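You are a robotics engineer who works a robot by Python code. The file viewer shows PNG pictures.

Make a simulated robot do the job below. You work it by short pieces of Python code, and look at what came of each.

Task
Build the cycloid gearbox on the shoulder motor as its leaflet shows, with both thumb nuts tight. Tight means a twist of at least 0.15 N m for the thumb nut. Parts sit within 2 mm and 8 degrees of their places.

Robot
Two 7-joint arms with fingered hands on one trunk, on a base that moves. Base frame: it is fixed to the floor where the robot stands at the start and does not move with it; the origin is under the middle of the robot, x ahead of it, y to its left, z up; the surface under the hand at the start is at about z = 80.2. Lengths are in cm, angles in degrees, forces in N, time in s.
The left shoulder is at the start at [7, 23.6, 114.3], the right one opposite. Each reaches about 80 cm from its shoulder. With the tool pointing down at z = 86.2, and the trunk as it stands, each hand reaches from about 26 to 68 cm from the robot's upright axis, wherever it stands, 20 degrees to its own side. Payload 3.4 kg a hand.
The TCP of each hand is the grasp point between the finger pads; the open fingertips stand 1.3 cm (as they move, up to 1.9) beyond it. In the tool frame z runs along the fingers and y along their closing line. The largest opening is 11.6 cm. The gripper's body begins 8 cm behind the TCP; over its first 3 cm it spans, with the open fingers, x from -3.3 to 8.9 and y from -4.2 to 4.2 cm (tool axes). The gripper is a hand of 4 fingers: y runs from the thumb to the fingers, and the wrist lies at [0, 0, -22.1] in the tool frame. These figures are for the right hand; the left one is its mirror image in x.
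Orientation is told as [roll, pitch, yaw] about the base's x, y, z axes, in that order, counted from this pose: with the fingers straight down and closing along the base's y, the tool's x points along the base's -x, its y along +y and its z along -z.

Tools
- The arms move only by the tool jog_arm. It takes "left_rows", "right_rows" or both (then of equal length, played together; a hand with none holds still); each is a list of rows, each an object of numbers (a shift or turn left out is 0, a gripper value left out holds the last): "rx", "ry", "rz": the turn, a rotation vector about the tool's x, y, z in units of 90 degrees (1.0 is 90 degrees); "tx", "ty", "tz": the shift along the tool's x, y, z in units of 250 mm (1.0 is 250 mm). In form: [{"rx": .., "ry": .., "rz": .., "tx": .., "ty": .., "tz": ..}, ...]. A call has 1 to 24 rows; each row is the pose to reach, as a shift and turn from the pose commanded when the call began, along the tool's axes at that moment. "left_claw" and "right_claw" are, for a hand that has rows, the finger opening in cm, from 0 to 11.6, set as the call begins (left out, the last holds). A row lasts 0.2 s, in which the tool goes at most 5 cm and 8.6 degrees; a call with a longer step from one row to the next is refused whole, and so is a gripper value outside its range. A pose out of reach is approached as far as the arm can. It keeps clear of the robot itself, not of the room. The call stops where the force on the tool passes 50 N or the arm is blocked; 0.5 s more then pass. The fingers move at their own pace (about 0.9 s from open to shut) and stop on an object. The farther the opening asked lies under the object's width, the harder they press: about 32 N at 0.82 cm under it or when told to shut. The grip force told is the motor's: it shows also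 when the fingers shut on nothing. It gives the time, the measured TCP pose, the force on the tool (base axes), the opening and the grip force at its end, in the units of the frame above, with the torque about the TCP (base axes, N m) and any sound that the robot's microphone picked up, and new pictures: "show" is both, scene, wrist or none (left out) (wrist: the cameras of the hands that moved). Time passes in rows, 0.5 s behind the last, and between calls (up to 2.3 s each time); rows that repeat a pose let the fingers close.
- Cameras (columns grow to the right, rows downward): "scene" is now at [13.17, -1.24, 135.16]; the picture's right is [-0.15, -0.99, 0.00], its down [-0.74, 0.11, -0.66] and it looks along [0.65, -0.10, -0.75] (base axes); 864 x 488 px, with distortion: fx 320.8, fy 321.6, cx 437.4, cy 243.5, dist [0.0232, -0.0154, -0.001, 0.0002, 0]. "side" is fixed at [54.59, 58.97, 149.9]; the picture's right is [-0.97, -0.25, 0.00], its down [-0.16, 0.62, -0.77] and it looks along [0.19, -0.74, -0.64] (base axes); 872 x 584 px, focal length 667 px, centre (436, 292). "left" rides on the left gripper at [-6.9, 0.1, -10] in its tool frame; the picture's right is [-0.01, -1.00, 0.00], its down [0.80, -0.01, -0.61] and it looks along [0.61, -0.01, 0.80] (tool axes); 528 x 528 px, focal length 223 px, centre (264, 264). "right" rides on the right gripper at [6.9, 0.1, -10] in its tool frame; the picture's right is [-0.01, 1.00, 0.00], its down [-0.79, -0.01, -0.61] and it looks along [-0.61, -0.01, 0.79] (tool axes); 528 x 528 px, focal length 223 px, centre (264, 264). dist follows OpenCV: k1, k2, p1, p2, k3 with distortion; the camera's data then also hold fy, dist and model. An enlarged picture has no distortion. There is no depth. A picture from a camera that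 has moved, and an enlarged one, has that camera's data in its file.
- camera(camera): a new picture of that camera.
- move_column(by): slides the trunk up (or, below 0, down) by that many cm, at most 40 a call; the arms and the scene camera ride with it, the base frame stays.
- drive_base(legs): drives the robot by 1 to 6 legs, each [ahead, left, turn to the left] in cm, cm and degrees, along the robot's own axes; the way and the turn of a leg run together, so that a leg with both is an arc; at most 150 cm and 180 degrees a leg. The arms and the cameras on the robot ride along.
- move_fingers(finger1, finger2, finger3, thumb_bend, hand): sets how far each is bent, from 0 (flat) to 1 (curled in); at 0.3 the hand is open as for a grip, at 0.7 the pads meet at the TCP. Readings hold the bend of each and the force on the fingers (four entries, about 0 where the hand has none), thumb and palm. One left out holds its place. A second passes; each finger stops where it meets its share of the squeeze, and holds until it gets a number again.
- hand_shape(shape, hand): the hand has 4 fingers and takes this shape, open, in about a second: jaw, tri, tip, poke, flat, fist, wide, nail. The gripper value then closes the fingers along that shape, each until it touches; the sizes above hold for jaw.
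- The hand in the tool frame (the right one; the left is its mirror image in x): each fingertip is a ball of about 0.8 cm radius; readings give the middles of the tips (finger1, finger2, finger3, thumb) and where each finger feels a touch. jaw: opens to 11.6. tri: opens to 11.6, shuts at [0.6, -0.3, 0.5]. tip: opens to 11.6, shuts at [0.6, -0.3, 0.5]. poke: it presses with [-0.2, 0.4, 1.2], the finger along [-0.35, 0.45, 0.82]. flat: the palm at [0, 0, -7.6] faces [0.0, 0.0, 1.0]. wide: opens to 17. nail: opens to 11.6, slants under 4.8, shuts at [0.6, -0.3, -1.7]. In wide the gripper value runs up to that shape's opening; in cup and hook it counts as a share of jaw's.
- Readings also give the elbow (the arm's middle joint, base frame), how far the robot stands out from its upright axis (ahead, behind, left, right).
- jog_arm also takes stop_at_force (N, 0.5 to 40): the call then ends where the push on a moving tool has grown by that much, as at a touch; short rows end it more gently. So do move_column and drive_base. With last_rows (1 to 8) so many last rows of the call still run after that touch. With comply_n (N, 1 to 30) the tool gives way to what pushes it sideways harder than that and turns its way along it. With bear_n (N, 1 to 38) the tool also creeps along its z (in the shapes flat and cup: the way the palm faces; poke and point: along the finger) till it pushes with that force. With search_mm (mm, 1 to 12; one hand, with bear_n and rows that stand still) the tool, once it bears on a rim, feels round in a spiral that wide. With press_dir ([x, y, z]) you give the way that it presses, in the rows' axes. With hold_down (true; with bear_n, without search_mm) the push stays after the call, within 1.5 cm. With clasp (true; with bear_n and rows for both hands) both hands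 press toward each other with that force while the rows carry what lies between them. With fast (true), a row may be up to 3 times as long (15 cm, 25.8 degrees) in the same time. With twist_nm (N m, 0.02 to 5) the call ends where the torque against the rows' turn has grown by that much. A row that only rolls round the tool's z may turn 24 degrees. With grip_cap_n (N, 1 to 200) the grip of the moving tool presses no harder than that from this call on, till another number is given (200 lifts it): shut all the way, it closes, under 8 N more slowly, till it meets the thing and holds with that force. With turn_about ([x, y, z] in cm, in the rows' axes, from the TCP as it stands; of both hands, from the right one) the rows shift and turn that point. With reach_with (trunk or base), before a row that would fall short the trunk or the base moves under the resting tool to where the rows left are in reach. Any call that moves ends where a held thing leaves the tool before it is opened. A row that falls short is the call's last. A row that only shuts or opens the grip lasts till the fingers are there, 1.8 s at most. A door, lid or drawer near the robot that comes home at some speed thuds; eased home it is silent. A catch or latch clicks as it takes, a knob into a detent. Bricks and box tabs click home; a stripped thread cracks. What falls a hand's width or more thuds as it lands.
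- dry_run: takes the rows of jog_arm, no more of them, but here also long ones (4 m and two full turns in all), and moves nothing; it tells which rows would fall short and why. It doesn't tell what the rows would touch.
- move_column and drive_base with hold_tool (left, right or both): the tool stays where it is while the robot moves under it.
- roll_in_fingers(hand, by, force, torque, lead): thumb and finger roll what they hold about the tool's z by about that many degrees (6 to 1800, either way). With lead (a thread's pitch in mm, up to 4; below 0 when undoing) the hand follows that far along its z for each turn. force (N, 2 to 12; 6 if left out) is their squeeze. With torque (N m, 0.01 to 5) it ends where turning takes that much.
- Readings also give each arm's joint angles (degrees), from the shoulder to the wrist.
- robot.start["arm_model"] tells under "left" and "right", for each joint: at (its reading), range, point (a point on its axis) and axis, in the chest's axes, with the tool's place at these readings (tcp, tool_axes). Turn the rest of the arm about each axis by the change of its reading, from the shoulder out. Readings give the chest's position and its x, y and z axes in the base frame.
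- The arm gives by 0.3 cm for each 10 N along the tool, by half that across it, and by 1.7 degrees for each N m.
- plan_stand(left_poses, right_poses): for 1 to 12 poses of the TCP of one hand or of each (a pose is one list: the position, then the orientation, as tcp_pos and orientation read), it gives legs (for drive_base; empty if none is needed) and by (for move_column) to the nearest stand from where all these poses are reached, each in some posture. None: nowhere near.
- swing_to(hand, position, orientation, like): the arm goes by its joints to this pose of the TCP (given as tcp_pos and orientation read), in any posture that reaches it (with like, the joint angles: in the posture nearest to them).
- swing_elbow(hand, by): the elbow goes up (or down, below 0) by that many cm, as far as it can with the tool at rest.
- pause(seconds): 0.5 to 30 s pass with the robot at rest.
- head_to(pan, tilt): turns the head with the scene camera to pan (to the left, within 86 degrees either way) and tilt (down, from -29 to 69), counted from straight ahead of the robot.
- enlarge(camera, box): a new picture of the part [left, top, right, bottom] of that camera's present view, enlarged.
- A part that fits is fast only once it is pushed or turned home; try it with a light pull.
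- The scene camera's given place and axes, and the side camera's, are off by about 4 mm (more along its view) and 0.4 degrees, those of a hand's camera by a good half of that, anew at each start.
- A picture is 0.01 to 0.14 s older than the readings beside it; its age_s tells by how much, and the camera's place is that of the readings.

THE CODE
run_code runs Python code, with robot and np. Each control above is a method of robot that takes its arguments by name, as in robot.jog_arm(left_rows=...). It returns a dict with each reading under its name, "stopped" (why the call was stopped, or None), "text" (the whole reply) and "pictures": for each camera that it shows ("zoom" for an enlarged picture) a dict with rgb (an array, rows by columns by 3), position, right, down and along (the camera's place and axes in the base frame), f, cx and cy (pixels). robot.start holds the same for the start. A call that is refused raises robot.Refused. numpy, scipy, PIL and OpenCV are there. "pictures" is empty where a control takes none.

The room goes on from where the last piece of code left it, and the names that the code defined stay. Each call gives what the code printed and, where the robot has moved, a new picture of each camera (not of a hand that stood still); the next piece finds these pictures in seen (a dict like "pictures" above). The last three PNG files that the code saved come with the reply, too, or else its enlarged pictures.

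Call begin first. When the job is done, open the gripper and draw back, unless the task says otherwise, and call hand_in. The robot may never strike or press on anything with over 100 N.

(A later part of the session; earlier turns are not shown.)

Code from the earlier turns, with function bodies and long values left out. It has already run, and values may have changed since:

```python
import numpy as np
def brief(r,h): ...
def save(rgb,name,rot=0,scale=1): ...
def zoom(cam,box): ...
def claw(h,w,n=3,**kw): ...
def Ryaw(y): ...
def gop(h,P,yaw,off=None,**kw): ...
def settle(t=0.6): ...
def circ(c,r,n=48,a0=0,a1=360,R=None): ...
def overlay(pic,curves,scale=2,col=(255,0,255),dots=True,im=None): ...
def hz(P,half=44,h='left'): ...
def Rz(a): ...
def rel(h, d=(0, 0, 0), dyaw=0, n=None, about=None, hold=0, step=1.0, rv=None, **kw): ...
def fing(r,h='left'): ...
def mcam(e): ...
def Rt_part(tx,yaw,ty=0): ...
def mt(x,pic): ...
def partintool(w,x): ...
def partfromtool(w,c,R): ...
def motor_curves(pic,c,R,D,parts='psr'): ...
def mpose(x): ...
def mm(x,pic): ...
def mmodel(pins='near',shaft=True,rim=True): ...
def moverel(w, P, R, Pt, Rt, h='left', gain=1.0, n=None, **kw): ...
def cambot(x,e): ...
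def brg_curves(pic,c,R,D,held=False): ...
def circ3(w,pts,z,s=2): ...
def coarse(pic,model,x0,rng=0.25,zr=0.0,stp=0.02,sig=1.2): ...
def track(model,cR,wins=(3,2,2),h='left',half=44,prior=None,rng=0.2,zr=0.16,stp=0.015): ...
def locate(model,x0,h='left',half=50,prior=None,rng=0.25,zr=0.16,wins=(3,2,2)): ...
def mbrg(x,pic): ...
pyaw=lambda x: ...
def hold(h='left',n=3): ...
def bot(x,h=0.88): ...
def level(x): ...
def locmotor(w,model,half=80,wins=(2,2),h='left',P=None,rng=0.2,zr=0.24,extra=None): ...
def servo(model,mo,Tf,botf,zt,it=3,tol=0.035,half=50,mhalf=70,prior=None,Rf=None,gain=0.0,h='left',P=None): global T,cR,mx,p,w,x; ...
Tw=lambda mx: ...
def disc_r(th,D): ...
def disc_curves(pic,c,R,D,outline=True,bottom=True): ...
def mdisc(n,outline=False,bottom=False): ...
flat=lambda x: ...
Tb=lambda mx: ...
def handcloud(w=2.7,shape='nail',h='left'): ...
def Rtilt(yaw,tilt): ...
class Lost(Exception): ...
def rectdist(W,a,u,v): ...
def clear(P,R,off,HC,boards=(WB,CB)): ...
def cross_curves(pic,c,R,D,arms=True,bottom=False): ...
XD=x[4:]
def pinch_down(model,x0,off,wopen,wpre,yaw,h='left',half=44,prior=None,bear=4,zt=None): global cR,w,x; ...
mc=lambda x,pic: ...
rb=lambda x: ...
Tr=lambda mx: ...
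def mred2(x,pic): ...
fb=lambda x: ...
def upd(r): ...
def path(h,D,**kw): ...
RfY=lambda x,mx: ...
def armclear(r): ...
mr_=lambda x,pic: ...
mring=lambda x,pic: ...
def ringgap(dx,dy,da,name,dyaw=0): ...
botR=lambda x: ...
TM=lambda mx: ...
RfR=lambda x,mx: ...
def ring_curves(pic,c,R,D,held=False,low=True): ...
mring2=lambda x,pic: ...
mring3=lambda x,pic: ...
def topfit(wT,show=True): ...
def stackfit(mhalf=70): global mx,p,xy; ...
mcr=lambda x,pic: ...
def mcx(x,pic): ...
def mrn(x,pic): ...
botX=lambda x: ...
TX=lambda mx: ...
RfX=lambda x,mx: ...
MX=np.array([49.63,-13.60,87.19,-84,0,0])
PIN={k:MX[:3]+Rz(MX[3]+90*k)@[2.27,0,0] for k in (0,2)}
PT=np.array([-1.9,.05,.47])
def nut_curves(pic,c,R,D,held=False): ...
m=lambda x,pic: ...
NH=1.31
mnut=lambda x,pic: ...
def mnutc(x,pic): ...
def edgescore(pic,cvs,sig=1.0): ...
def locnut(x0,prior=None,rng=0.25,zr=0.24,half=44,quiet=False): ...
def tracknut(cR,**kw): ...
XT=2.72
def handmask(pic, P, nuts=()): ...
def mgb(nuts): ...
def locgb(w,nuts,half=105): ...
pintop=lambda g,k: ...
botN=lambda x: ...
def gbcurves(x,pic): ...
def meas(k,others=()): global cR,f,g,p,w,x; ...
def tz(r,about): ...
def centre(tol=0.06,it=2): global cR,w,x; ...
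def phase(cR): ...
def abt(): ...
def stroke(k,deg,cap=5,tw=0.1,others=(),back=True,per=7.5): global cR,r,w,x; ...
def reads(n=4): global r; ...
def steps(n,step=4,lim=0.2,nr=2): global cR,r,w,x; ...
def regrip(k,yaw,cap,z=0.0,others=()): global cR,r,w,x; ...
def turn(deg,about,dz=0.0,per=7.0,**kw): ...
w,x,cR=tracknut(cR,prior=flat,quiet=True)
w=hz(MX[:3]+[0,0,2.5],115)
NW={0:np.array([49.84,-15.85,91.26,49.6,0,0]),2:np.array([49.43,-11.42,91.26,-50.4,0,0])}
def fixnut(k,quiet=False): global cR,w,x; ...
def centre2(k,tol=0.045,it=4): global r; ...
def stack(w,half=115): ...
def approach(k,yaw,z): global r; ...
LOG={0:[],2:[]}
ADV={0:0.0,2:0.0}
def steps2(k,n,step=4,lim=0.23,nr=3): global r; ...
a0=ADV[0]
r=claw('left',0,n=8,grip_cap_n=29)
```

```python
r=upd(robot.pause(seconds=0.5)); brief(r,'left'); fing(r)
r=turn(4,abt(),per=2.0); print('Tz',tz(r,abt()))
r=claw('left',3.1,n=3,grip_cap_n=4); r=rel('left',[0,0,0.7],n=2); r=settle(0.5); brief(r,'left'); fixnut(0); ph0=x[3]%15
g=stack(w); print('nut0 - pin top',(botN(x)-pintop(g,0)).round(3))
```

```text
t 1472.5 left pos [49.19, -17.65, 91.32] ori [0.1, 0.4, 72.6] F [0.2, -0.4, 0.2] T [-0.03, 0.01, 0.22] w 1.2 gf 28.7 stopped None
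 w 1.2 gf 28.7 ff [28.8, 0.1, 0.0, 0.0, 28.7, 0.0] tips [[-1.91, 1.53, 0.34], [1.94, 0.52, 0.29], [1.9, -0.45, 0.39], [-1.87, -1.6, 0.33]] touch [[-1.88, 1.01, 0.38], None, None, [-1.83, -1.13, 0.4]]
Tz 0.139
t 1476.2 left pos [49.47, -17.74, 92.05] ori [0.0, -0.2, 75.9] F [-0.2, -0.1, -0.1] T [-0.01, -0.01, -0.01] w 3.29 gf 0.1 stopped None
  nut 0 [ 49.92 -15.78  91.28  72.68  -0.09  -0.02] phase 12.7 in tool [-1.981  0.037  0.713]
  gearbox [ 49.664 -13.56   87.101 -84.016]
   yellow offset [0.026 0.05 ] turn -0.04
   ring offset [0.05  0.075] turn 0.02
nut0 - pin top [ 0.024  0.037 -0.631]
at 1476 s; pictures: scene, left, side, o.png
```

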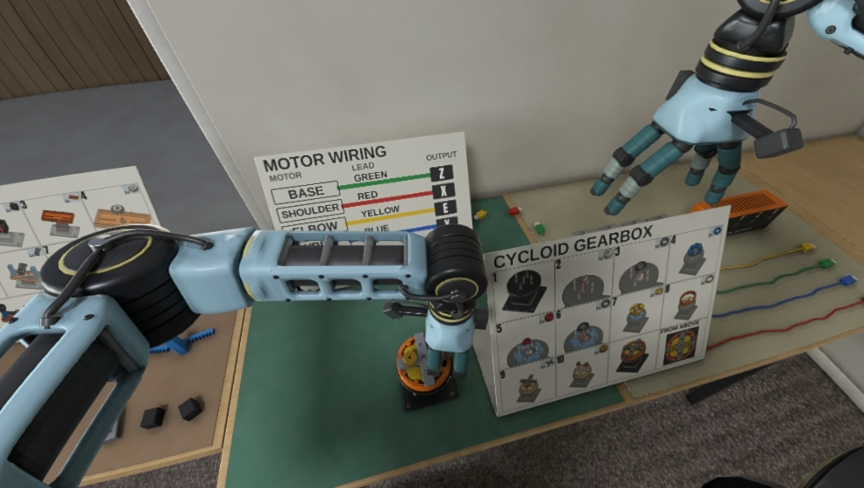

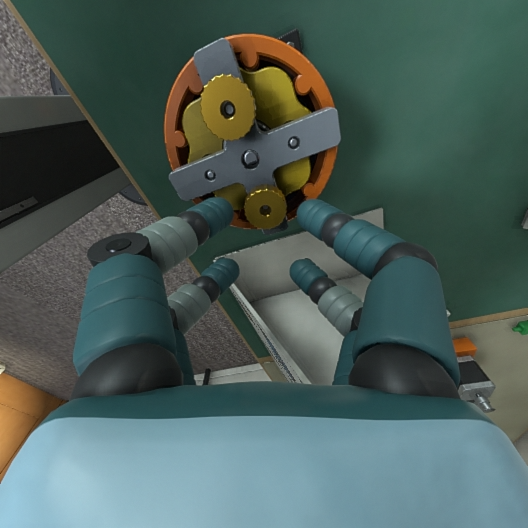

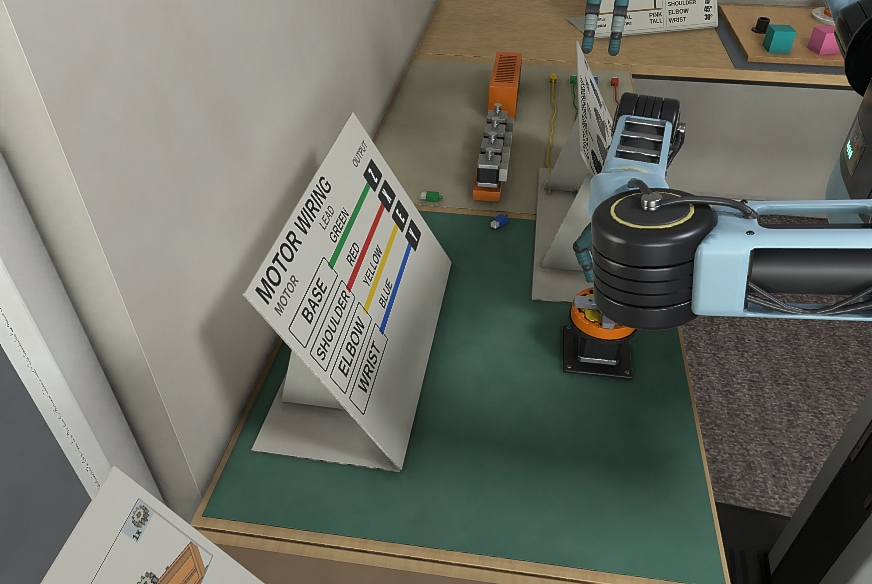

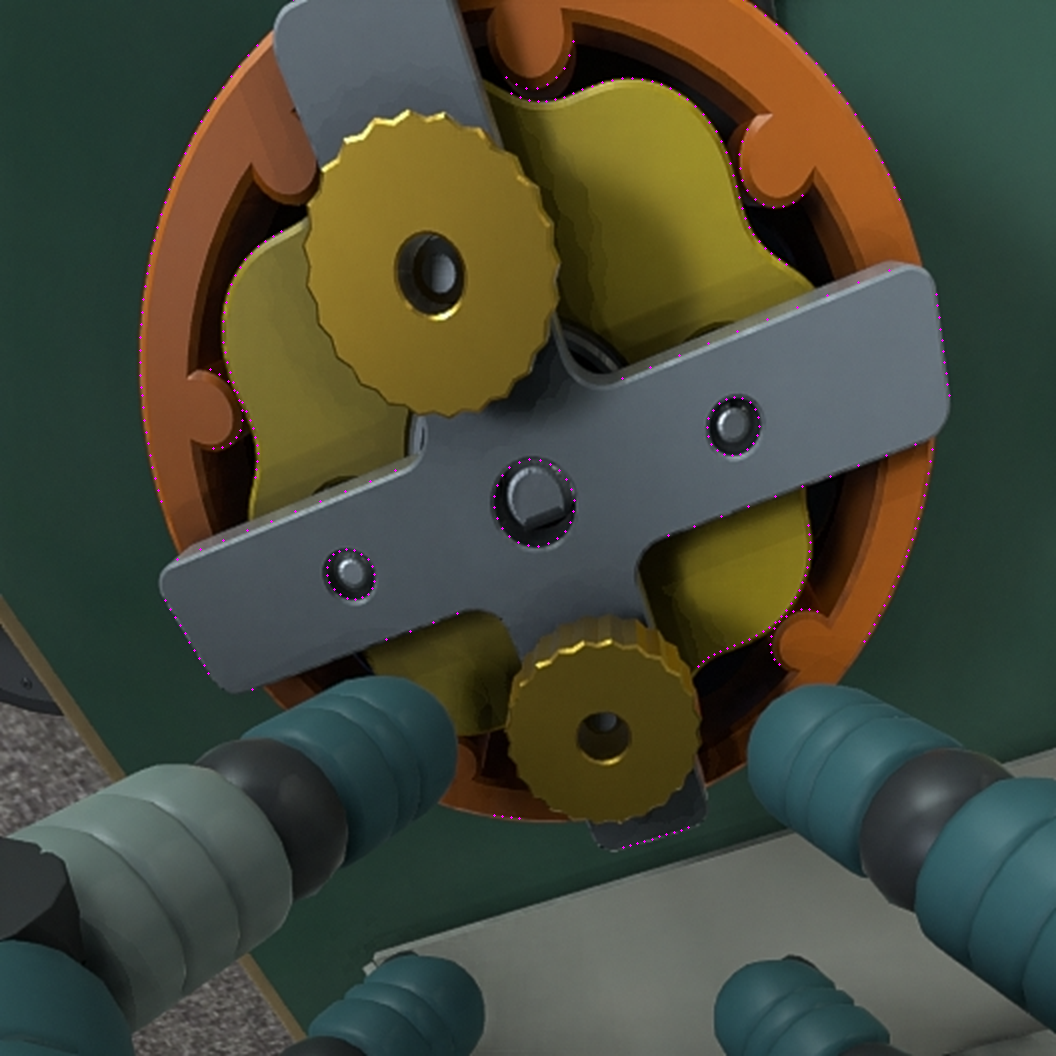

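```python
r=rel('left',[0,0,2.5],n=3,stop_at_force=4)
r=gop('left',[53,-8,96],40,off=[0,0,0],step=2,astep=7)
r=gop('left',[62.5,-11,95],6,off=[0,0,0],step=2,astep=7); r=claw('left',8,n=3)
print([c[0] for c in clear([62.3,-12.3,89.3],Ryaw(6),[0,0,0],handcloud(8,'tip'))])
r=gop('left',[62.3,-12.3,89.3],6,off=[0,0,0],step=1.5,stop_at_force=4); r=settle(0.5)
wS=hz(MX[:3]+[0,0,2.0],62); save(wS['rgb'],'a.png',scale=2)
cv=[]
for k in (0,2): cv+=[circ(PIN[k]+[0,0,XT],0.65,24,-80,90),circ(PIN[k]+[0,0,XT+NH],1.08,36)]
overlay(wS,cv+cross_curves(wS,MX[:3]+[0,0,XT],Rz(MX[3]),XD),scale=2).save('o.png')
```

```text
t 1479.3 left pos [53.0, -7.67, 95.89] ori [-0.3, 0.6, 39.8] F [-0.3, 0.3, -0.2] T [0.04, 0.01, 0.0] w 3.29 gf 0.0 stopped None
t 1481.1 left pos [62.46, -11.13, 95.0] ori [0.4, -0.2, 6.1] F [-0.1, 0.3, 0.8] T [-0.01, -0.04, -0.02] w 3.29 gf 0.1 stopped None
[np.float64(10.68), np.float64(8.47)]
t 1485.3 left pos [62.4, -12.28, 89.29] ori [0.1, -0.2, 6.2] F [-0.7, -0.5, 0.7] T [0.03, 0.01, 0.0] w 7.87 gf 0.0 stopped None
at 1486 s; pictures: scene, left, side, a.png, o.png
```

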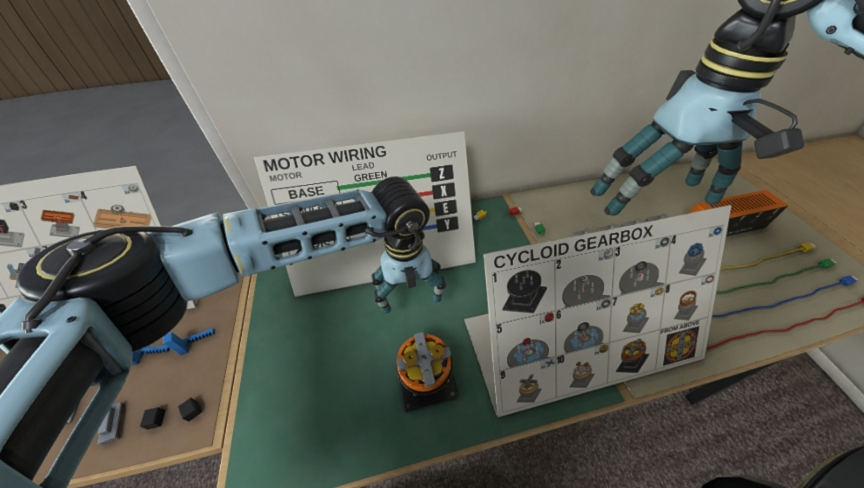

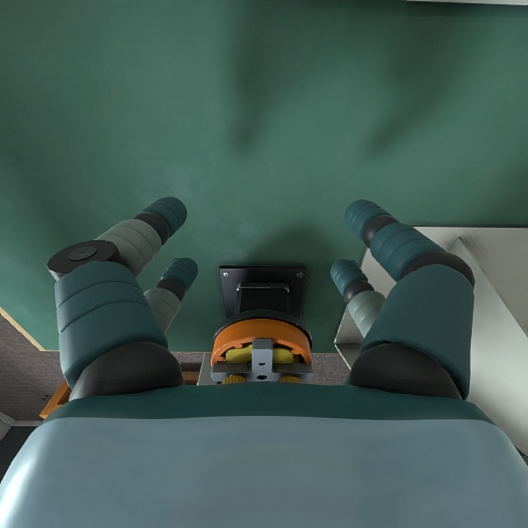

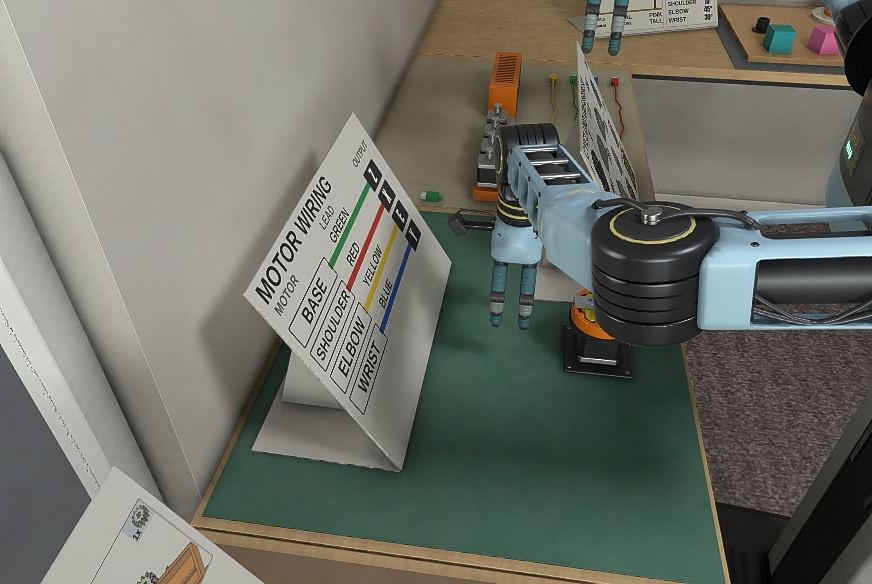

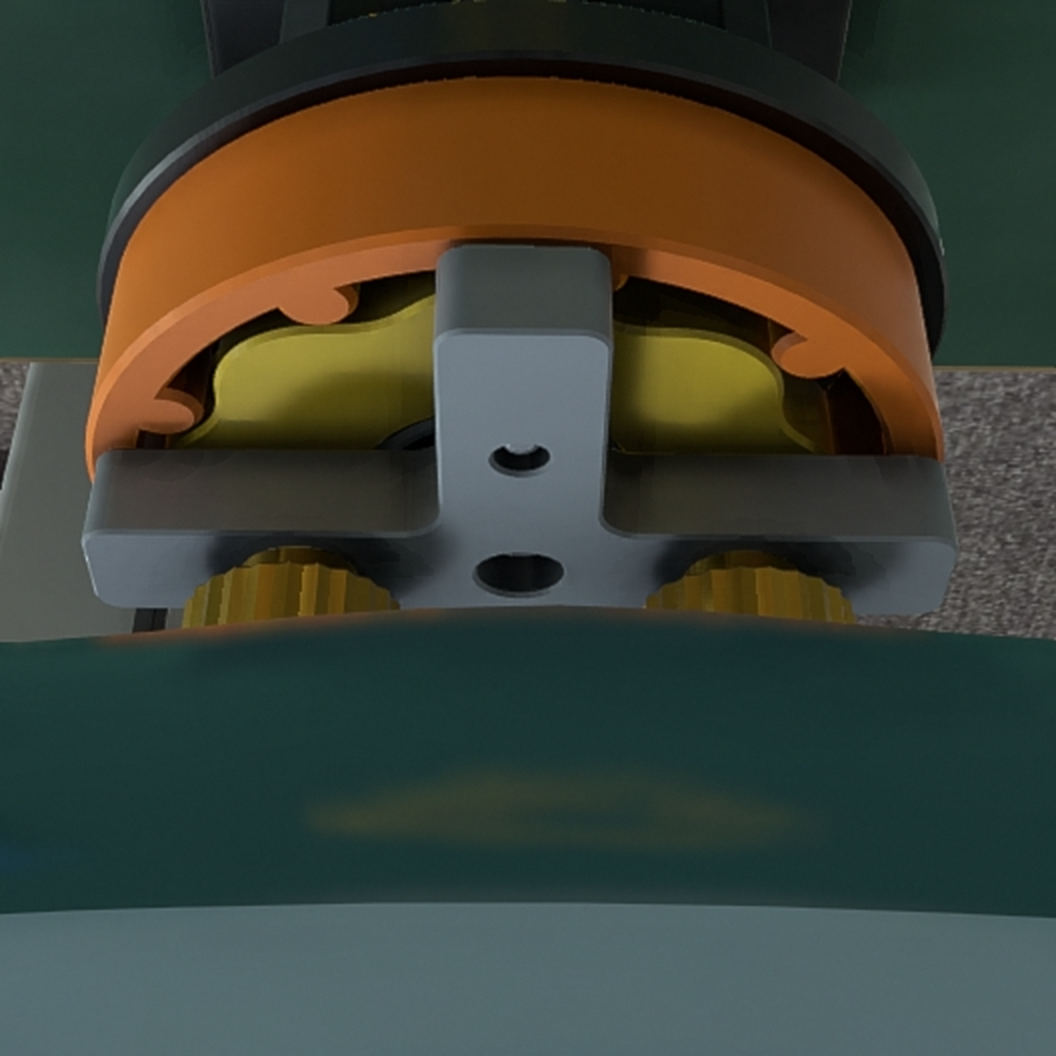

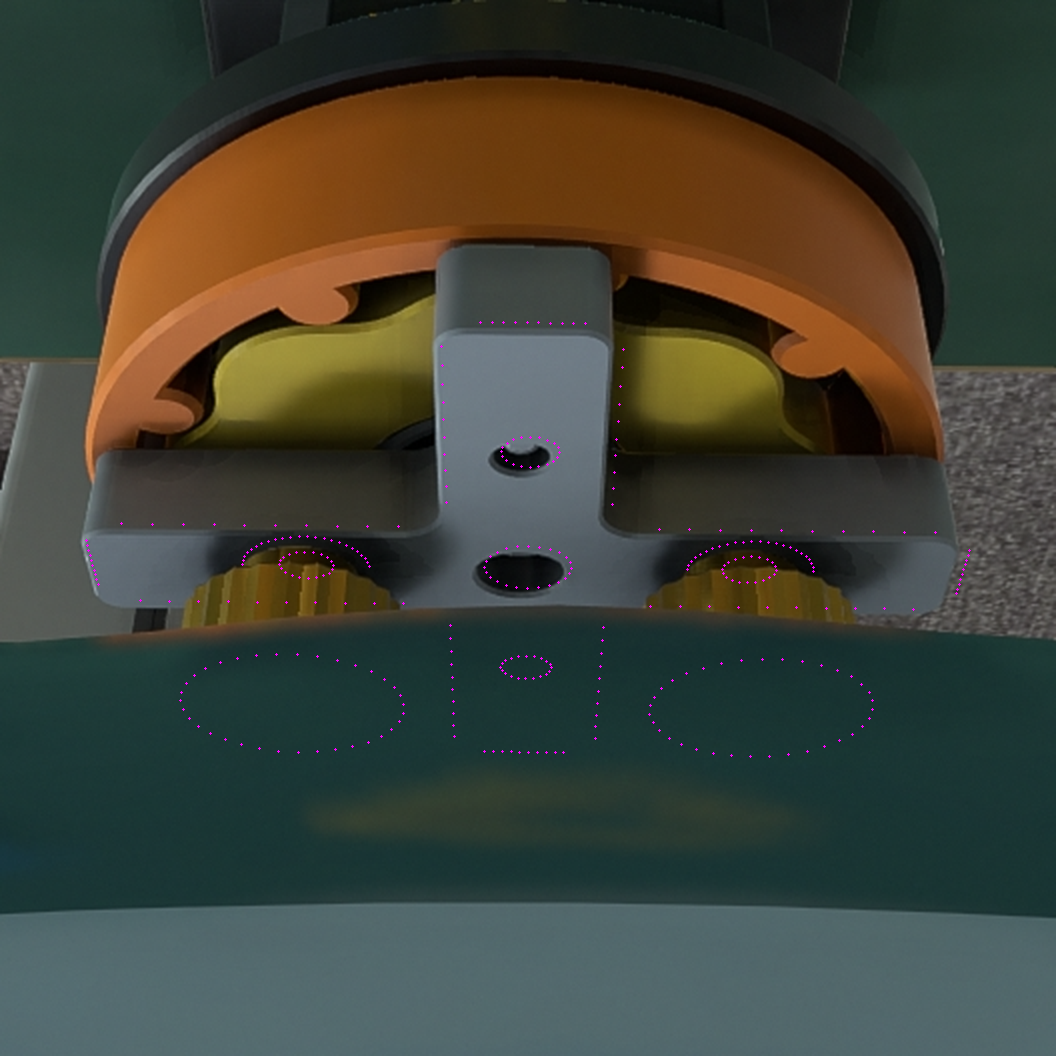

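```python
r=gop('left',[60,-6,101],6,off=[0,0,0],step=2.5)
r=gop('left',[50,12,112],0,off=[0,0,0],step=3)
r=upd(robot.hand_shape(shape='jaw',hand='left')); r=claw('left',11.6,n=4,grip_cap_n=200); r=settle(3.0); brief(r,'left')
za=zoom('side',[545,265,665,385]); zb=zoom('scene',[380,315,475,415])
save(za['rgb'],'a.png'); save(zb['rgb'],'b.png')
```

```text
t 1487.6 left pos [60.13, -5.94, 101.06] ori [-0.1, 0.0, 5.7] F [-0.1, -0.4, -0.5] T [0.0, 0.04, -0.04] w 7.87 gf 0.0 stopped None
t 1489.8 left pos [49.93, 11.92, 112.06] ori [0.0, 0.2, 0.2] F [-0.3, 0.5, -0.2] T [0.0, 0.03, 0.03] w 7.87 gf 0.0 stopped None
t 1495.3 left pos [49.95, 11.84, 111.98] ori [0.0, 0.1, 0.3] F [-0.3, 0.2, 0.5] T [0.02, 0.0, 0.0] w 11.47 gf 0.1 stopped None
at 1495 s; pictures: scene, left, side, a.png, b.png
```

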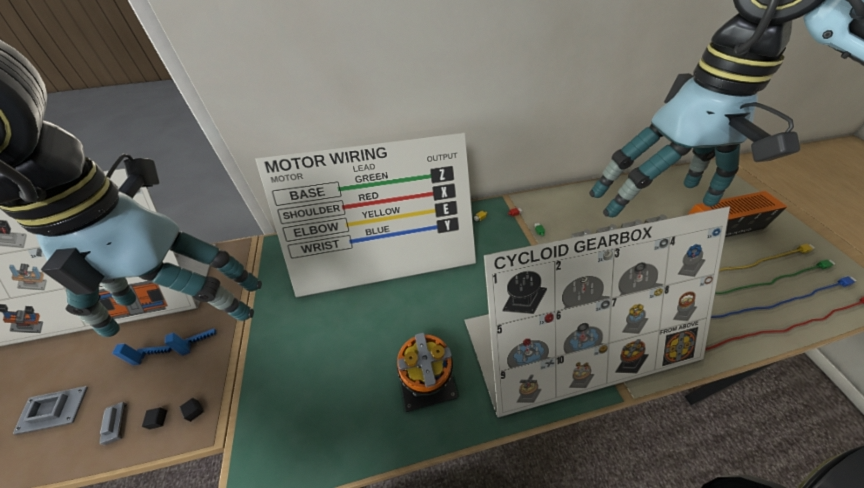

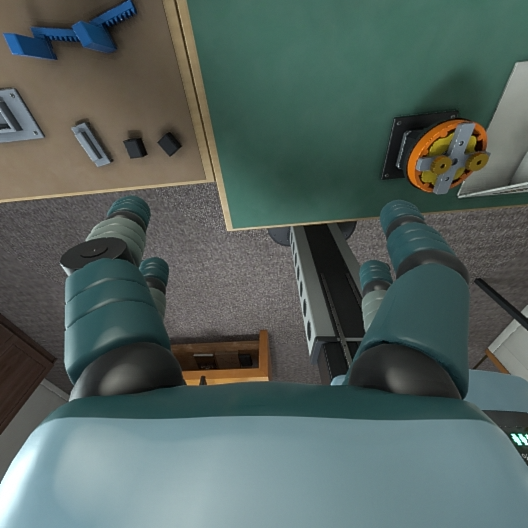

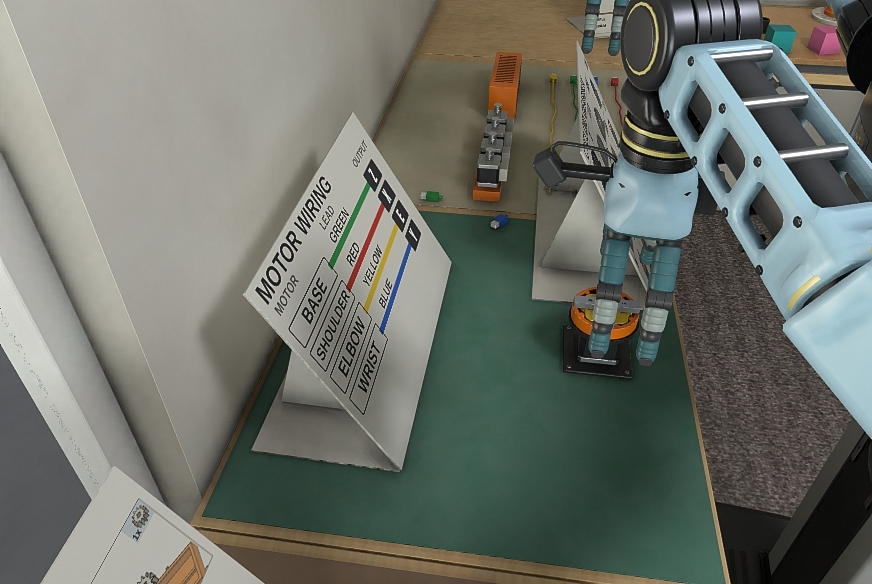

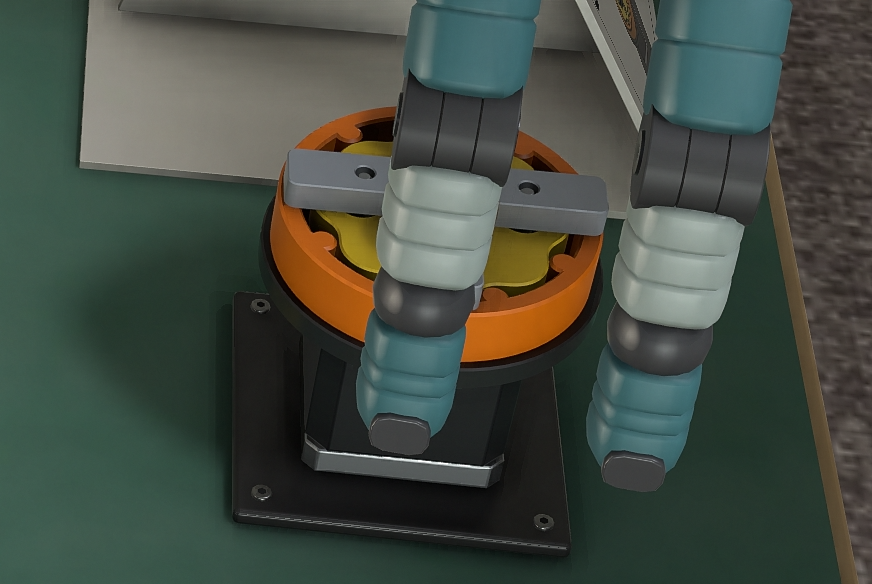

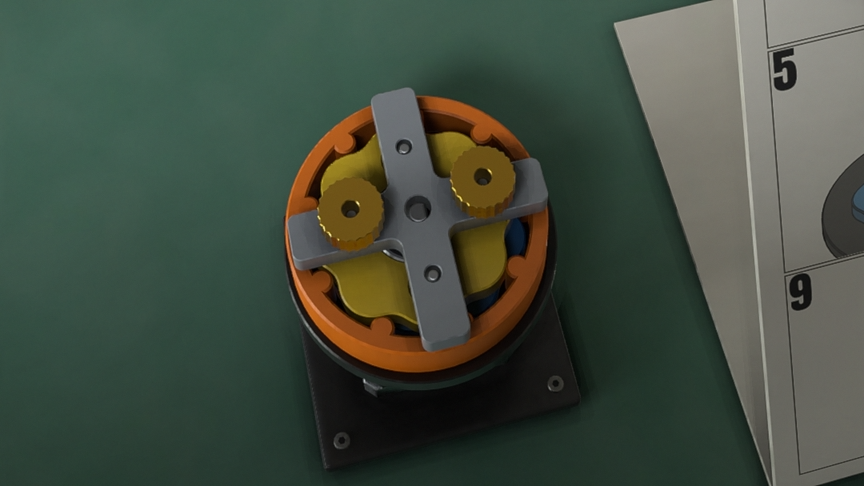

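```python
from PIL import Image
r1 = robot.camera(camera="scene")
r2 = robot.camera(camera="side")
Image.fromarray(np.asarray(r1["pictures"]["scene"]["rgb"]).astype(np.uint8)).save("final_scene.png")
Image.fromarray(np.asarray(r2["pictures"]["side"]["rgb"]).astype(np.uint8)).save("final_side.png")
print(r2["text"][:1500])
```

```text
taken
at 1495 s; pictures: final_scene.png, final_side.png
```

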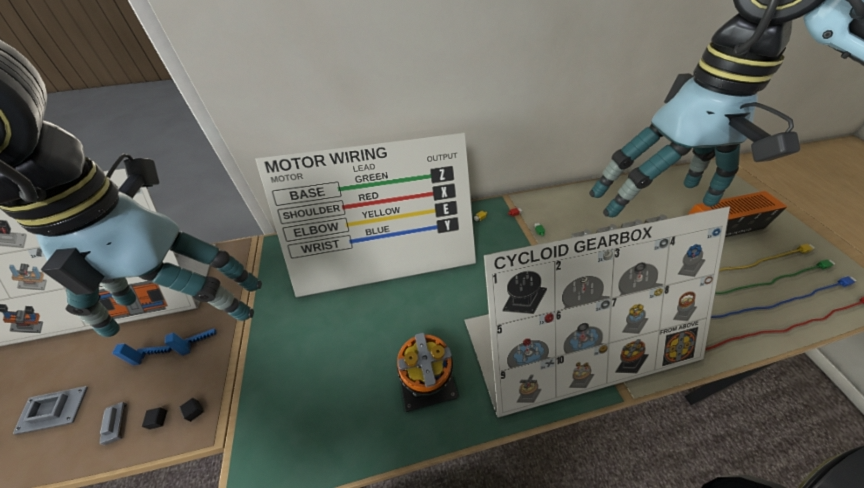

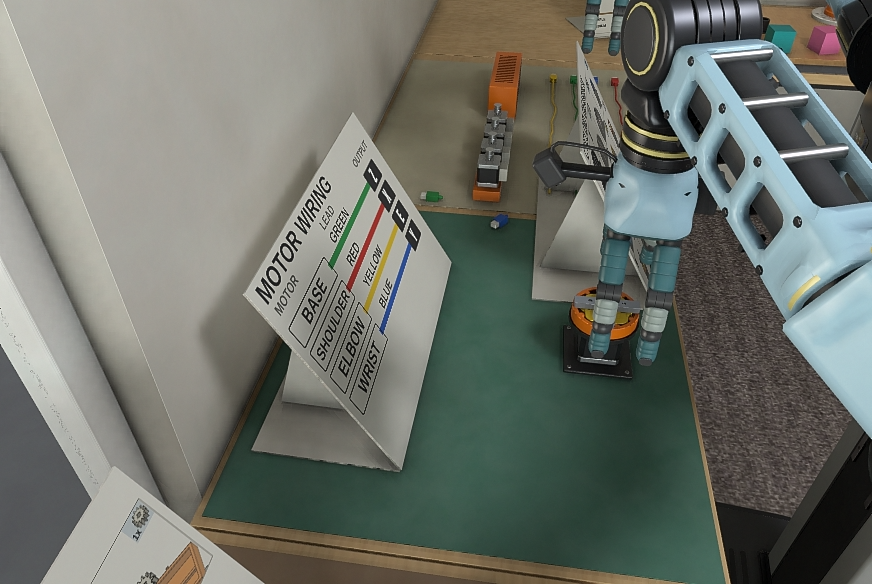

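Request:
hand_in()

```text
Handed in.
```

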